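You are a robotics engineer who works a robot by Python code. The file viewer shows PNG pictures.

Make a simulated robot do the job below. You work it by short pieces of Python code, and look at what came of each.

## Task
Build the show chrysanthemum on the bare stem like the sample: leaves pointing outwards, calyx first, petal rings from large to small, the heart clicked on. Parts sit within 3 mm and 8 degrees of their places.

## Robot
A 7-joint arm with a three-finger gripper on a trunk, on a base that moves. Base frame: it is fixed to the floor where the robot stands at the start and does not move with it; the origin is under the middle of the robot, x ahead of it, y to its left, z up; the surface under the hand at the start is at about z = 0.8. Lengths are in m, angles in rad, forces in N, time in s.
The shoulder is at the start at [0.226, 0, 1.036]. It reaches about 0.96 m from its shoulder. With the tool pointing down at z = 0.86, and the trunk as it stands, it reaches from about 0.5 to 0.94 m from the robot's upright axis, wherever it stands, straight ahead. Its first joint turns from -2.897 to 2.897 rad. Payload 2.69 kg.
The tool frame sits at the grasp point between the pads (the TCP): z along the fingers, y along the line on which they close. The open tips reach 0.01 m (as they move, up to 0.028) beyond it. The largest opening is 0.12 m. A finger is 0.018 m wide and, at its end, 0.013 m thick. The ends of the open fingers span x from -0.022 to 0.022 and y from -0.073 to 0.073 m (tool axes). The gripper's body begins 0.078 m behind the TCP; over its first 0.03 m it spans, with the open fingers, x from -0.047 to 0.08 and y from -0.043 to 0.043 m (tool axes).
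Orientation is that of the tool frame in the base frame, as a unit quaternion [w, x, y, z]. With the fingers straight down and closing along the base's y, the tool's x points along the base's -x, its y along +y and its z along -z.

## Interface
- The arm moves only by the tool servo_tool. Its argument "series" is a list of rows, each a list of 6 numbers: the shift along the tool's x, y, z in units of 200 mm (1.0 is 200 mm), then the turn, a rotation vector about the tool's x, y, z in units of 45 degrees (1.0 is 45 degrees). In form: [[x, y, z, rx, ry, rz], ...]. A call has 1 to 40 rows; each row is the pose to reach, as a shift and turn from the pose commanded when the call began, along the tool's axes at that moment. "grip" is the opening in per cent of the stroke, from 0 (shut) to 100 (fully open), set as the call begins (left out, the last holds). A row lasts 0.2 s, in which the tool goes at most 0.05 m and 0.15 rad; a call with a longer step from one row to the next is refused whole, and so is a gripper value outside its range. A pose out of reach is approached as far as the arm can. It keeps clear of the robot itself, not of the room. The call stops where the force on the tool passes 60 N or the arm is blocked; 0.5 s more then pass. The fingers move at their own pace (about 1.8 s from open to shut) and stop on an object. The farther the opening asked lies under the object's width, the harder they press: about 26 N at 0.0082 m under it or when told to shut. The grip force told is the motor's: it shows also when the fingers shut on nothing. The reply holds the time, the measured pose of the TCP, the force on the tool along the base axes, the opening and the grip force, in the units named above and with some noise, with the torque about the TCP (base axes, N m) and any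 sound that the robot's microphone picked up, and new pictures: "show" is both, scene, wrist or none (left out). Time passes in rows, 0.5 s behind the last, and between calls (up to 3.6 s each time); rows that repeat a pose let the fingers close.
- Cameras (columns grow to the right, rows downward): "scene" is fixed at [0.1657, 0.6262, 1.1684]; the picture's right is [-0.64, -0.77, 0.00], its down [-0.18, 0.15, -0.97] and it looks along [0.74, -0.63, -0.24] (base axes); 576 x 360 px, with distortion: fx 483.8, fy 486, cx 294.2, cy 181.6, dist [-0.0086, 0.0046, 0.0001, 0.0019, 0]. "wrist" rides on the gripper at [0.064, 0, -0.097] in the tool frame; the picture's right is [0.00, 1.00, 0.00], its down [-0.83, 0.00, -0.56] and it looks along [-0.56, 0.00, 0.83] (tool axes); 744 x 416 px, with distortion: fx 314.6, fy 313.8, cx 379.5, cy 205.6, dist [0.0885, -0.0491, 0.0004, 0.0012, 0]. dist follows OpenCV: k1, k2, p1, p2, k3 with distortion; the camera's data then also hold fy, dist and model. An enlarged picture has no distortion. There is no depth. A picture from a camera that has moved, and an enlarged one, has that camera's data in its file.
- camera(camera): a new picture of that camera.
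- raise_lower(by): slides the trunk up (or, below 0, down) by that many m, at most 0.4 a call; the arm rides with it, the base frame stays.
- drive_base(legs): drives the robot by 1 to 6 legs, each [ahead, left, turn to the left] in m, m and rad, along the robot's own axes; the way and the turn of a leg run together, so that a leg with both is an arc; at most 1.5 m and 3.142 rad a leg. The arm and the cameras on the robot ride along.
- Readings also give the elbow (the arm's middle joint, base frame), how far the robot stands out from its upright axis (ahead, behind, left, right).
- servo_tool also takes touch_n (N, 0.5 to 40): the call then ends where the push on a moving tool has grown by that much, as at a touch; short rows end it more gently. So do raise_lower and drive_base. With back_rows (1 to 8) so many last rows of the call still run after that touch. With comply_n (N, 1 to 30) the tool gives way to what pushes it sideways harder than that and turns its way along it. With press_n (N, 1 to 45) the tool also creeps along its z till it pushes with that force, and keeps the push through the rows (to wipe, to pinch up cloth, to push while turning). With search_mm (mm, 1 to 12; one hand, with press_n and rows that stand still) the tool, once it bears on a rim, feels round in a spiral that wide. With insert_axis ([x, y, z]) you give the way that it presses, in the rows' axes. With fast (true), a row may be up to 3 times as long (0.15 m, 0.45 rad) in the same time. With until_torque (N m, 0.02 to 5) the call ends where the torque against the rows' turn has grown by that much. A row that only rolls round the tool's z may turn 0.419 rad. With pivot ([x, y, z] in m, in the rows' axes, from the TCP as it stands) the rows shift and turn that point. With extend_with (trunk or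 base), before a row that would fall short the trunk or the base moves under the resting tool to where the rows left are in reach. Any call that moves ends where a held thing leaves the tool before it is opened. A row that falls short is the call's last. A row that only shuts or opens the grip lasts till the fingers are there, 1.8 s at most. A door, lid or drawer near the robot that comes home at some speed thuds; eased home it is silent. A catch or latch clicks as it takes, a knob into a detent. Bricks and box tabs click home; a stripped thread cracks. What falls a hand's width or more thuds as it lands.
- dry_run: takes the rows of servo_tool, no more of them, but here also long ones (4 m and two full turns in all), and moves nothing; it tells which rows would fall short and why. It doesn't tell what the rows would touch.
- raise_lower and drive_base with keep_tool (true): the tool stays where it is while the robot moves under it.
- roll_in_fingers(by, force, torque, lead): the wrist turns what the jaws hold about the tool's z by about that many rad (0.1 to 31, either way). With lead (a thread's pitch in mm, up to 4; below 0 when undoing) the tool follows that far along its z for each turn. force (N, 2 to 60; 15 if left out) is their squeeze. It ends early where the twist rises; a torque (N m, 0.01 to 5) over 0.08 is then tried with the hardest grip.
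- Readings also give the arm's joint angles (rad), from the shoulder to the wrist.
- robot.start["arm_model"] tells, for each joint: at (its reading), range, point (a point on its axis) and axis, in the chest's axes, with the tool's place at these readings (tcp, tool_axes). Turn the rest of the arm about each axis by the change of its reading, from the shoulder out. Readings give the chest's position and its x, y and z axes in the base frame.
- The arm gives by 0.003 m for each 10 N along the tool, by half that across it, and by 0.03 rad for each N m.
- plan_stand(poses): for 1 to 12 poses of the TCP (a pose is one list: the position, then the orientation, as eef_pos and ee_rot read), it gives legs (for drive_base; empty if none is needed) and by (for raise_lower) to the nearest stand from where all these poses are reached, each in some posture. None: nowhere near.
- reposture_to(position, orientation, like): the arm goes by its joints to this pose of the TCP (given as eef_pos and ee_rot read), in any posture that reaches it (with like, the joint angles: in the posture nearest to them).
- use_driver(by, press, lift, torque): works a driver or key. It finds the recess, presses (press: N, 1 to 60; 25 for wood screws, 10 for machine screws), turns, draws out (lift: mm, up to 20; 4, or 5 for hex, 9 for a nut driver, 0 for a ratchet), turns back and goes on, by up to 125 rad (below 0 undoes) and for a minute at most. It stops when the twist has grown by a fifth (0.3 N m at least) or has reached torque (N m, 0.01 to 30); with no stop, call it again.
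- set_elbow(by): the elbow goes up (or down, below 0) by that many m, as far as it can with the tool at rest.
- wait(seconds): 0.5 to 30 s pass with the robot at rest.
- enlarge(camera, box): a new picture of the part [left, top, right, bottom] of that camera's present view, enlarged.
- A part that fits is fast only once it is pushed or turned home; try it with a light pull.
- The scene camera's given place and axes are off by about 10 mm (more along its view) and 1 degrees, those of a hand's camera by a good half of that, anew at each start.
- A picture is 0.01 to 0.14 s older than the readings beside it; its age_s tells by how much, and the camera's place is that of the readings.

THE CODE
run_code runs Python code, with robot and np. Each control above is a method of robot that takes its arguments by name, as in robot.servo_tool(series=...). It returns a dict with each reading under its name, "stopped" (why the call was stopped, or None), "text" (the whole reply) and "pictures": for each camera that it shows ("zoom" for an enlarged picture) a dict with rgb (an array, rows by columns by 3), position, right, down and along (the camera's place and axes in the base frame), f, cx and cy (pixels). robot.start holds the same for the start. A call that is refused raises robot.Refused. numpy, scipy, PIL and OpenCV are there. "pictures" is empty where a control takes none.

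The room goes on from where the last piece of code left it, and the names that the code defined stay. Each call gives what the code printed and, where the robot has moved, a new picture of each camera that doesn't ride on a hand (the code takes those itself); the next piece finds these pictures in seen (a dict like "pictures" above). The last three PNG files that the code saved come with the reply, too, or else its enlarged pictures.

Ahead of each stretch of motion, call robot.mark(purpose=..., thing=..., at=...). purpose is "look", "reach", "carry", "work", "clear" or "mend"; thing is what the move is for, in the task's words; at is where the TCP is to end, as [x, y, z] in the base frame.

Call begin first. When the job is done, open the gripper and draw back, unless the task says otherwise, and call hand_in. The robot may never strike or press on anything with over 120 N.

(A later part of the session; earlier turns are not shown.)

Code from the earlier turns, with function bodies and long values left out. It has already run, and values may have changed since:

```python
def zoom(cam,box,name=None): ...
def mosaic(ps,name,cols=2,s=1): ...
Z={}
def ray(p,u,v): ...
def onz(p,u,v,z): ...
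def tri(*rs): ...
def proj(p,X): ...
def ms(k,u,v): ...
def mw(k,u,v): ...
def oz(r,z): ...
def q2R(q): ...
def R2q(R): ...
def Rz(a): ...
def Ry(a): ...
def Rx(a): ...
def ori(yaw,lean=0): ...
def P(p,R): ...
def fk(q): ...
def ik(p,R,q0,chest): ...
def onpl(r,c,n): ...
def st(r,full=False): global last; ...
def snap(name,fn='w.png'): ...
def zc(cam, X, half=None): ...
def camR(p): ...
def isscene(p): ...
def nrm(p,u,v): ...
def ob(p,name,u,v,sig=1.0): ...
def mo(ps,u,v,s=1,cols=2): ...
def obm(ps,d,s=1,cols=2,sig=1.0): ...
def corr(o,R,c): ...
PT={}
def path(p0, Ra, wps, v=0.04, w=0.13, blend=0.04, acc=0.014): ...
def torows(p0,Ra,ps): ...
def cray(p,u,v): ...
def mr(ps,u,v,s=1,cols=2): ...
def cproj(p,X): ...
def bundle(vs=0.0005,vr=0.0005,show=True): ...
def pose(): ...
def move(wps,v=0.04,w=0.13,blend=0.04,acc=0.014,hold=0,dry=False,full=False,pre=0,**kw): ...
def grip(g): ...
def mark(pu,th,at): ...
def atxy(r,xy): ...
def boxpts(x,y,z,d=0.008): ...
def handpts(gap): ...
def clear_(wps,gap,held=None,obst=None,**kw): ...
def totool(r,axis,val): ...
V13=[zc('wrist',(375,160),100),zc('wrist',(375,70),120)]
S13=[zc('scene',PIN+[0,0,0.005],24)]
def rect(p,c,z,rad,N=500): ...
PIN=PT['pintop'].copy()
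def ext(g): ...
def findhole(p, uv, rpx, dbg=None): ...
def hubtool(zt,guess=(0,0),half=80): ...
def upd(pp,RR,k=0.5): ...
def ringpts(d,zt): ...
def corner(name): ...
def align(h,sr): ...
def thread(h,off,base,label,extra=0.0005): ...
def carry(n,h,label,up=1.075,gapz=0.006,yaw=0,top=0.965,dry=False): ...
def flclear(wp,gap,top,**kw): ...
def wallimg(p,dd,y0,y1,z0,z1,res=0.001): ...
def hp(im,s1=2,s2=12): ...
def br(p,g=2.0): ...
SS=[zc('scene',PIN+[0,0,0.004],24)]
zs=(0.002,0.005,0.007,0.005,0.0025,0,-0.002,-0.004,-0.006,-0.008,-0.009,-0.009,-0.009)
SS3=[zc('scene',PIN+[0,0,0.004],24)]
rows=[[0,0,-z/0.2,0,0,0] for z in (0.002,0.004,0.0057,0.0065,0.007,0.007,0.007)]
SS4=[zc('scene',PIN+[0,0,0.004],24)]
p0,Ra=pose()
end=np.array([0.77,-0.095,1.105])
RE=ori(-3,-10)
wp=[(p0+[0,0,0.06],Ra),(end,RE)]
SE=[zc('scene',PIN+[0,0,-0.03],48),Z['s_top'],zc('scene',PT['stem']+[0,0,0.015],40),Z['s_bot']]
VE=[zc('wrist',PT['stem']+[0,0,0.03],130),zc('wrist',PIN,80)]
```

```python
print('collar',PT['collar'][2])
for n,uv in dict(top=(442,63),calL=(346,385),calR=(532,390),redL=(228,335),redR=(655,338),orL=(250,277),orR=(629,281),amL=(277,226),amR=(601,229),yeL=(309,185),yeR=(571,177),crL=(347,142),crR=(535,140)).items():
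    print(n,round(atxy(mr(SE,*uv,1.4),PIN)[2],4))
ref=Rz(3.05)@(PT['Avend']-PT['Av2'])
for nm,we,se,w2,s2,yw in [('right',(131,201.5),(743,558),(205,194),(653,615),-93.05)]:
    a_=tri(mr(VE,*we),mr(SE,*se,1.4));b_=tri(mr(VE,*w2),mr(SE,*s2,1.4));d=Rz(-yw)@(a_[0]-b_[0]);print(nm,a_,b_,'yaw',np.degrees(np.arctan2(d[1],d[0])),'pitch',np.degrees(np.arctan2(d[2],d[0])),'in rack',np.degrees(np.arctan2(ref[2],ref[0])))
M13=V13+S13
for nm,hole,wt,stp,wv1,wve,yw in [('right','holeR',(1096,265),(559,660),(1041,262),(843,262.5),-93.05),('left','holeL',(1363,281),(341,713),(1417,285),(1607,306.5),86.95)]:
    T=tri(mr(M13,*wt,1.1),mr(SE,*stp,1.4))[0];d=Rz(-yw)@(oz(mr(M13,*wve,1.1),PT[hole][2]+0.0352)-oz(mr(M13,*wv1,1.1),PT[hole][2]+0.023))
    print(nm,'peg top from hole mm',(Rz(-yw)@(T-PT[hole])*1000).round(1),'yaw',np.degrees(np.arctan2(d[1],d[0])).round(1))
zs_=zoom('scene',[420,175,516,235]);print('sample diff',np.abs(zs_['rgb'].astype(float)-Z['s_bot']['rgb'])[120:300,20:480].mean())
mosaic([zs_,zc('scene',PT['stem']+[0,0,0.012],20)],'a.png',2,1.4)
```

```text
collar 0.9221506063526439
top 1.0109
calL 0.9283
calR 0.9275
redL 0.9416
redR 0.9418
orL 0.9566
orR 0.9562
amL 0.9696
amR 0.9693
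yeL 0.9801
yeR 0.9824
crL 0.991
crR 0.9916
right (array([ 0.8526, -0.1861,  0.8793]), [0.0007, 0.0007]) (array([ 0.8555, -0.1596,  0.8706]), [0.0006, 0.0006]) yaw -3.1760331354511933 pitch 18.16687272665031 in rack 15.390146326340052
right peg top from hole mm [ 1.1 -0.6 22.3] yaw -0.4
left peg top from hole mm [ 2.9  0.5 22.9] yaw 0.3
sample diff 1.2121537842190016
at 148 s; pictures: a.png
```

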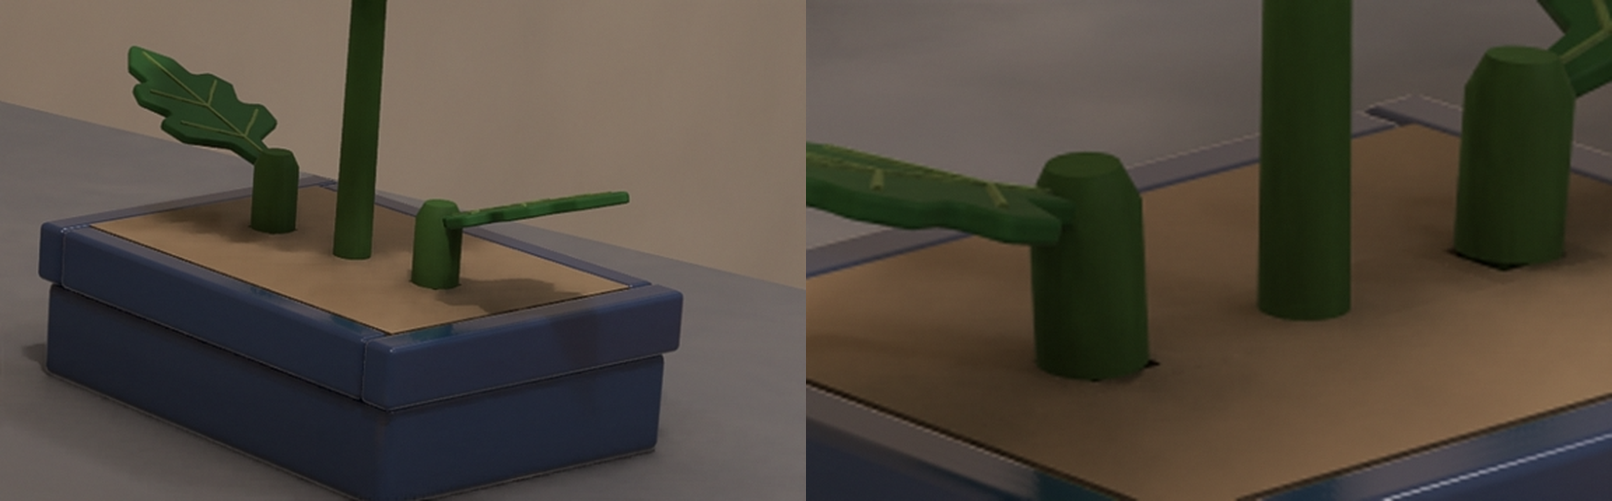

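Request:
hand_in()

```text
Handed in.
```

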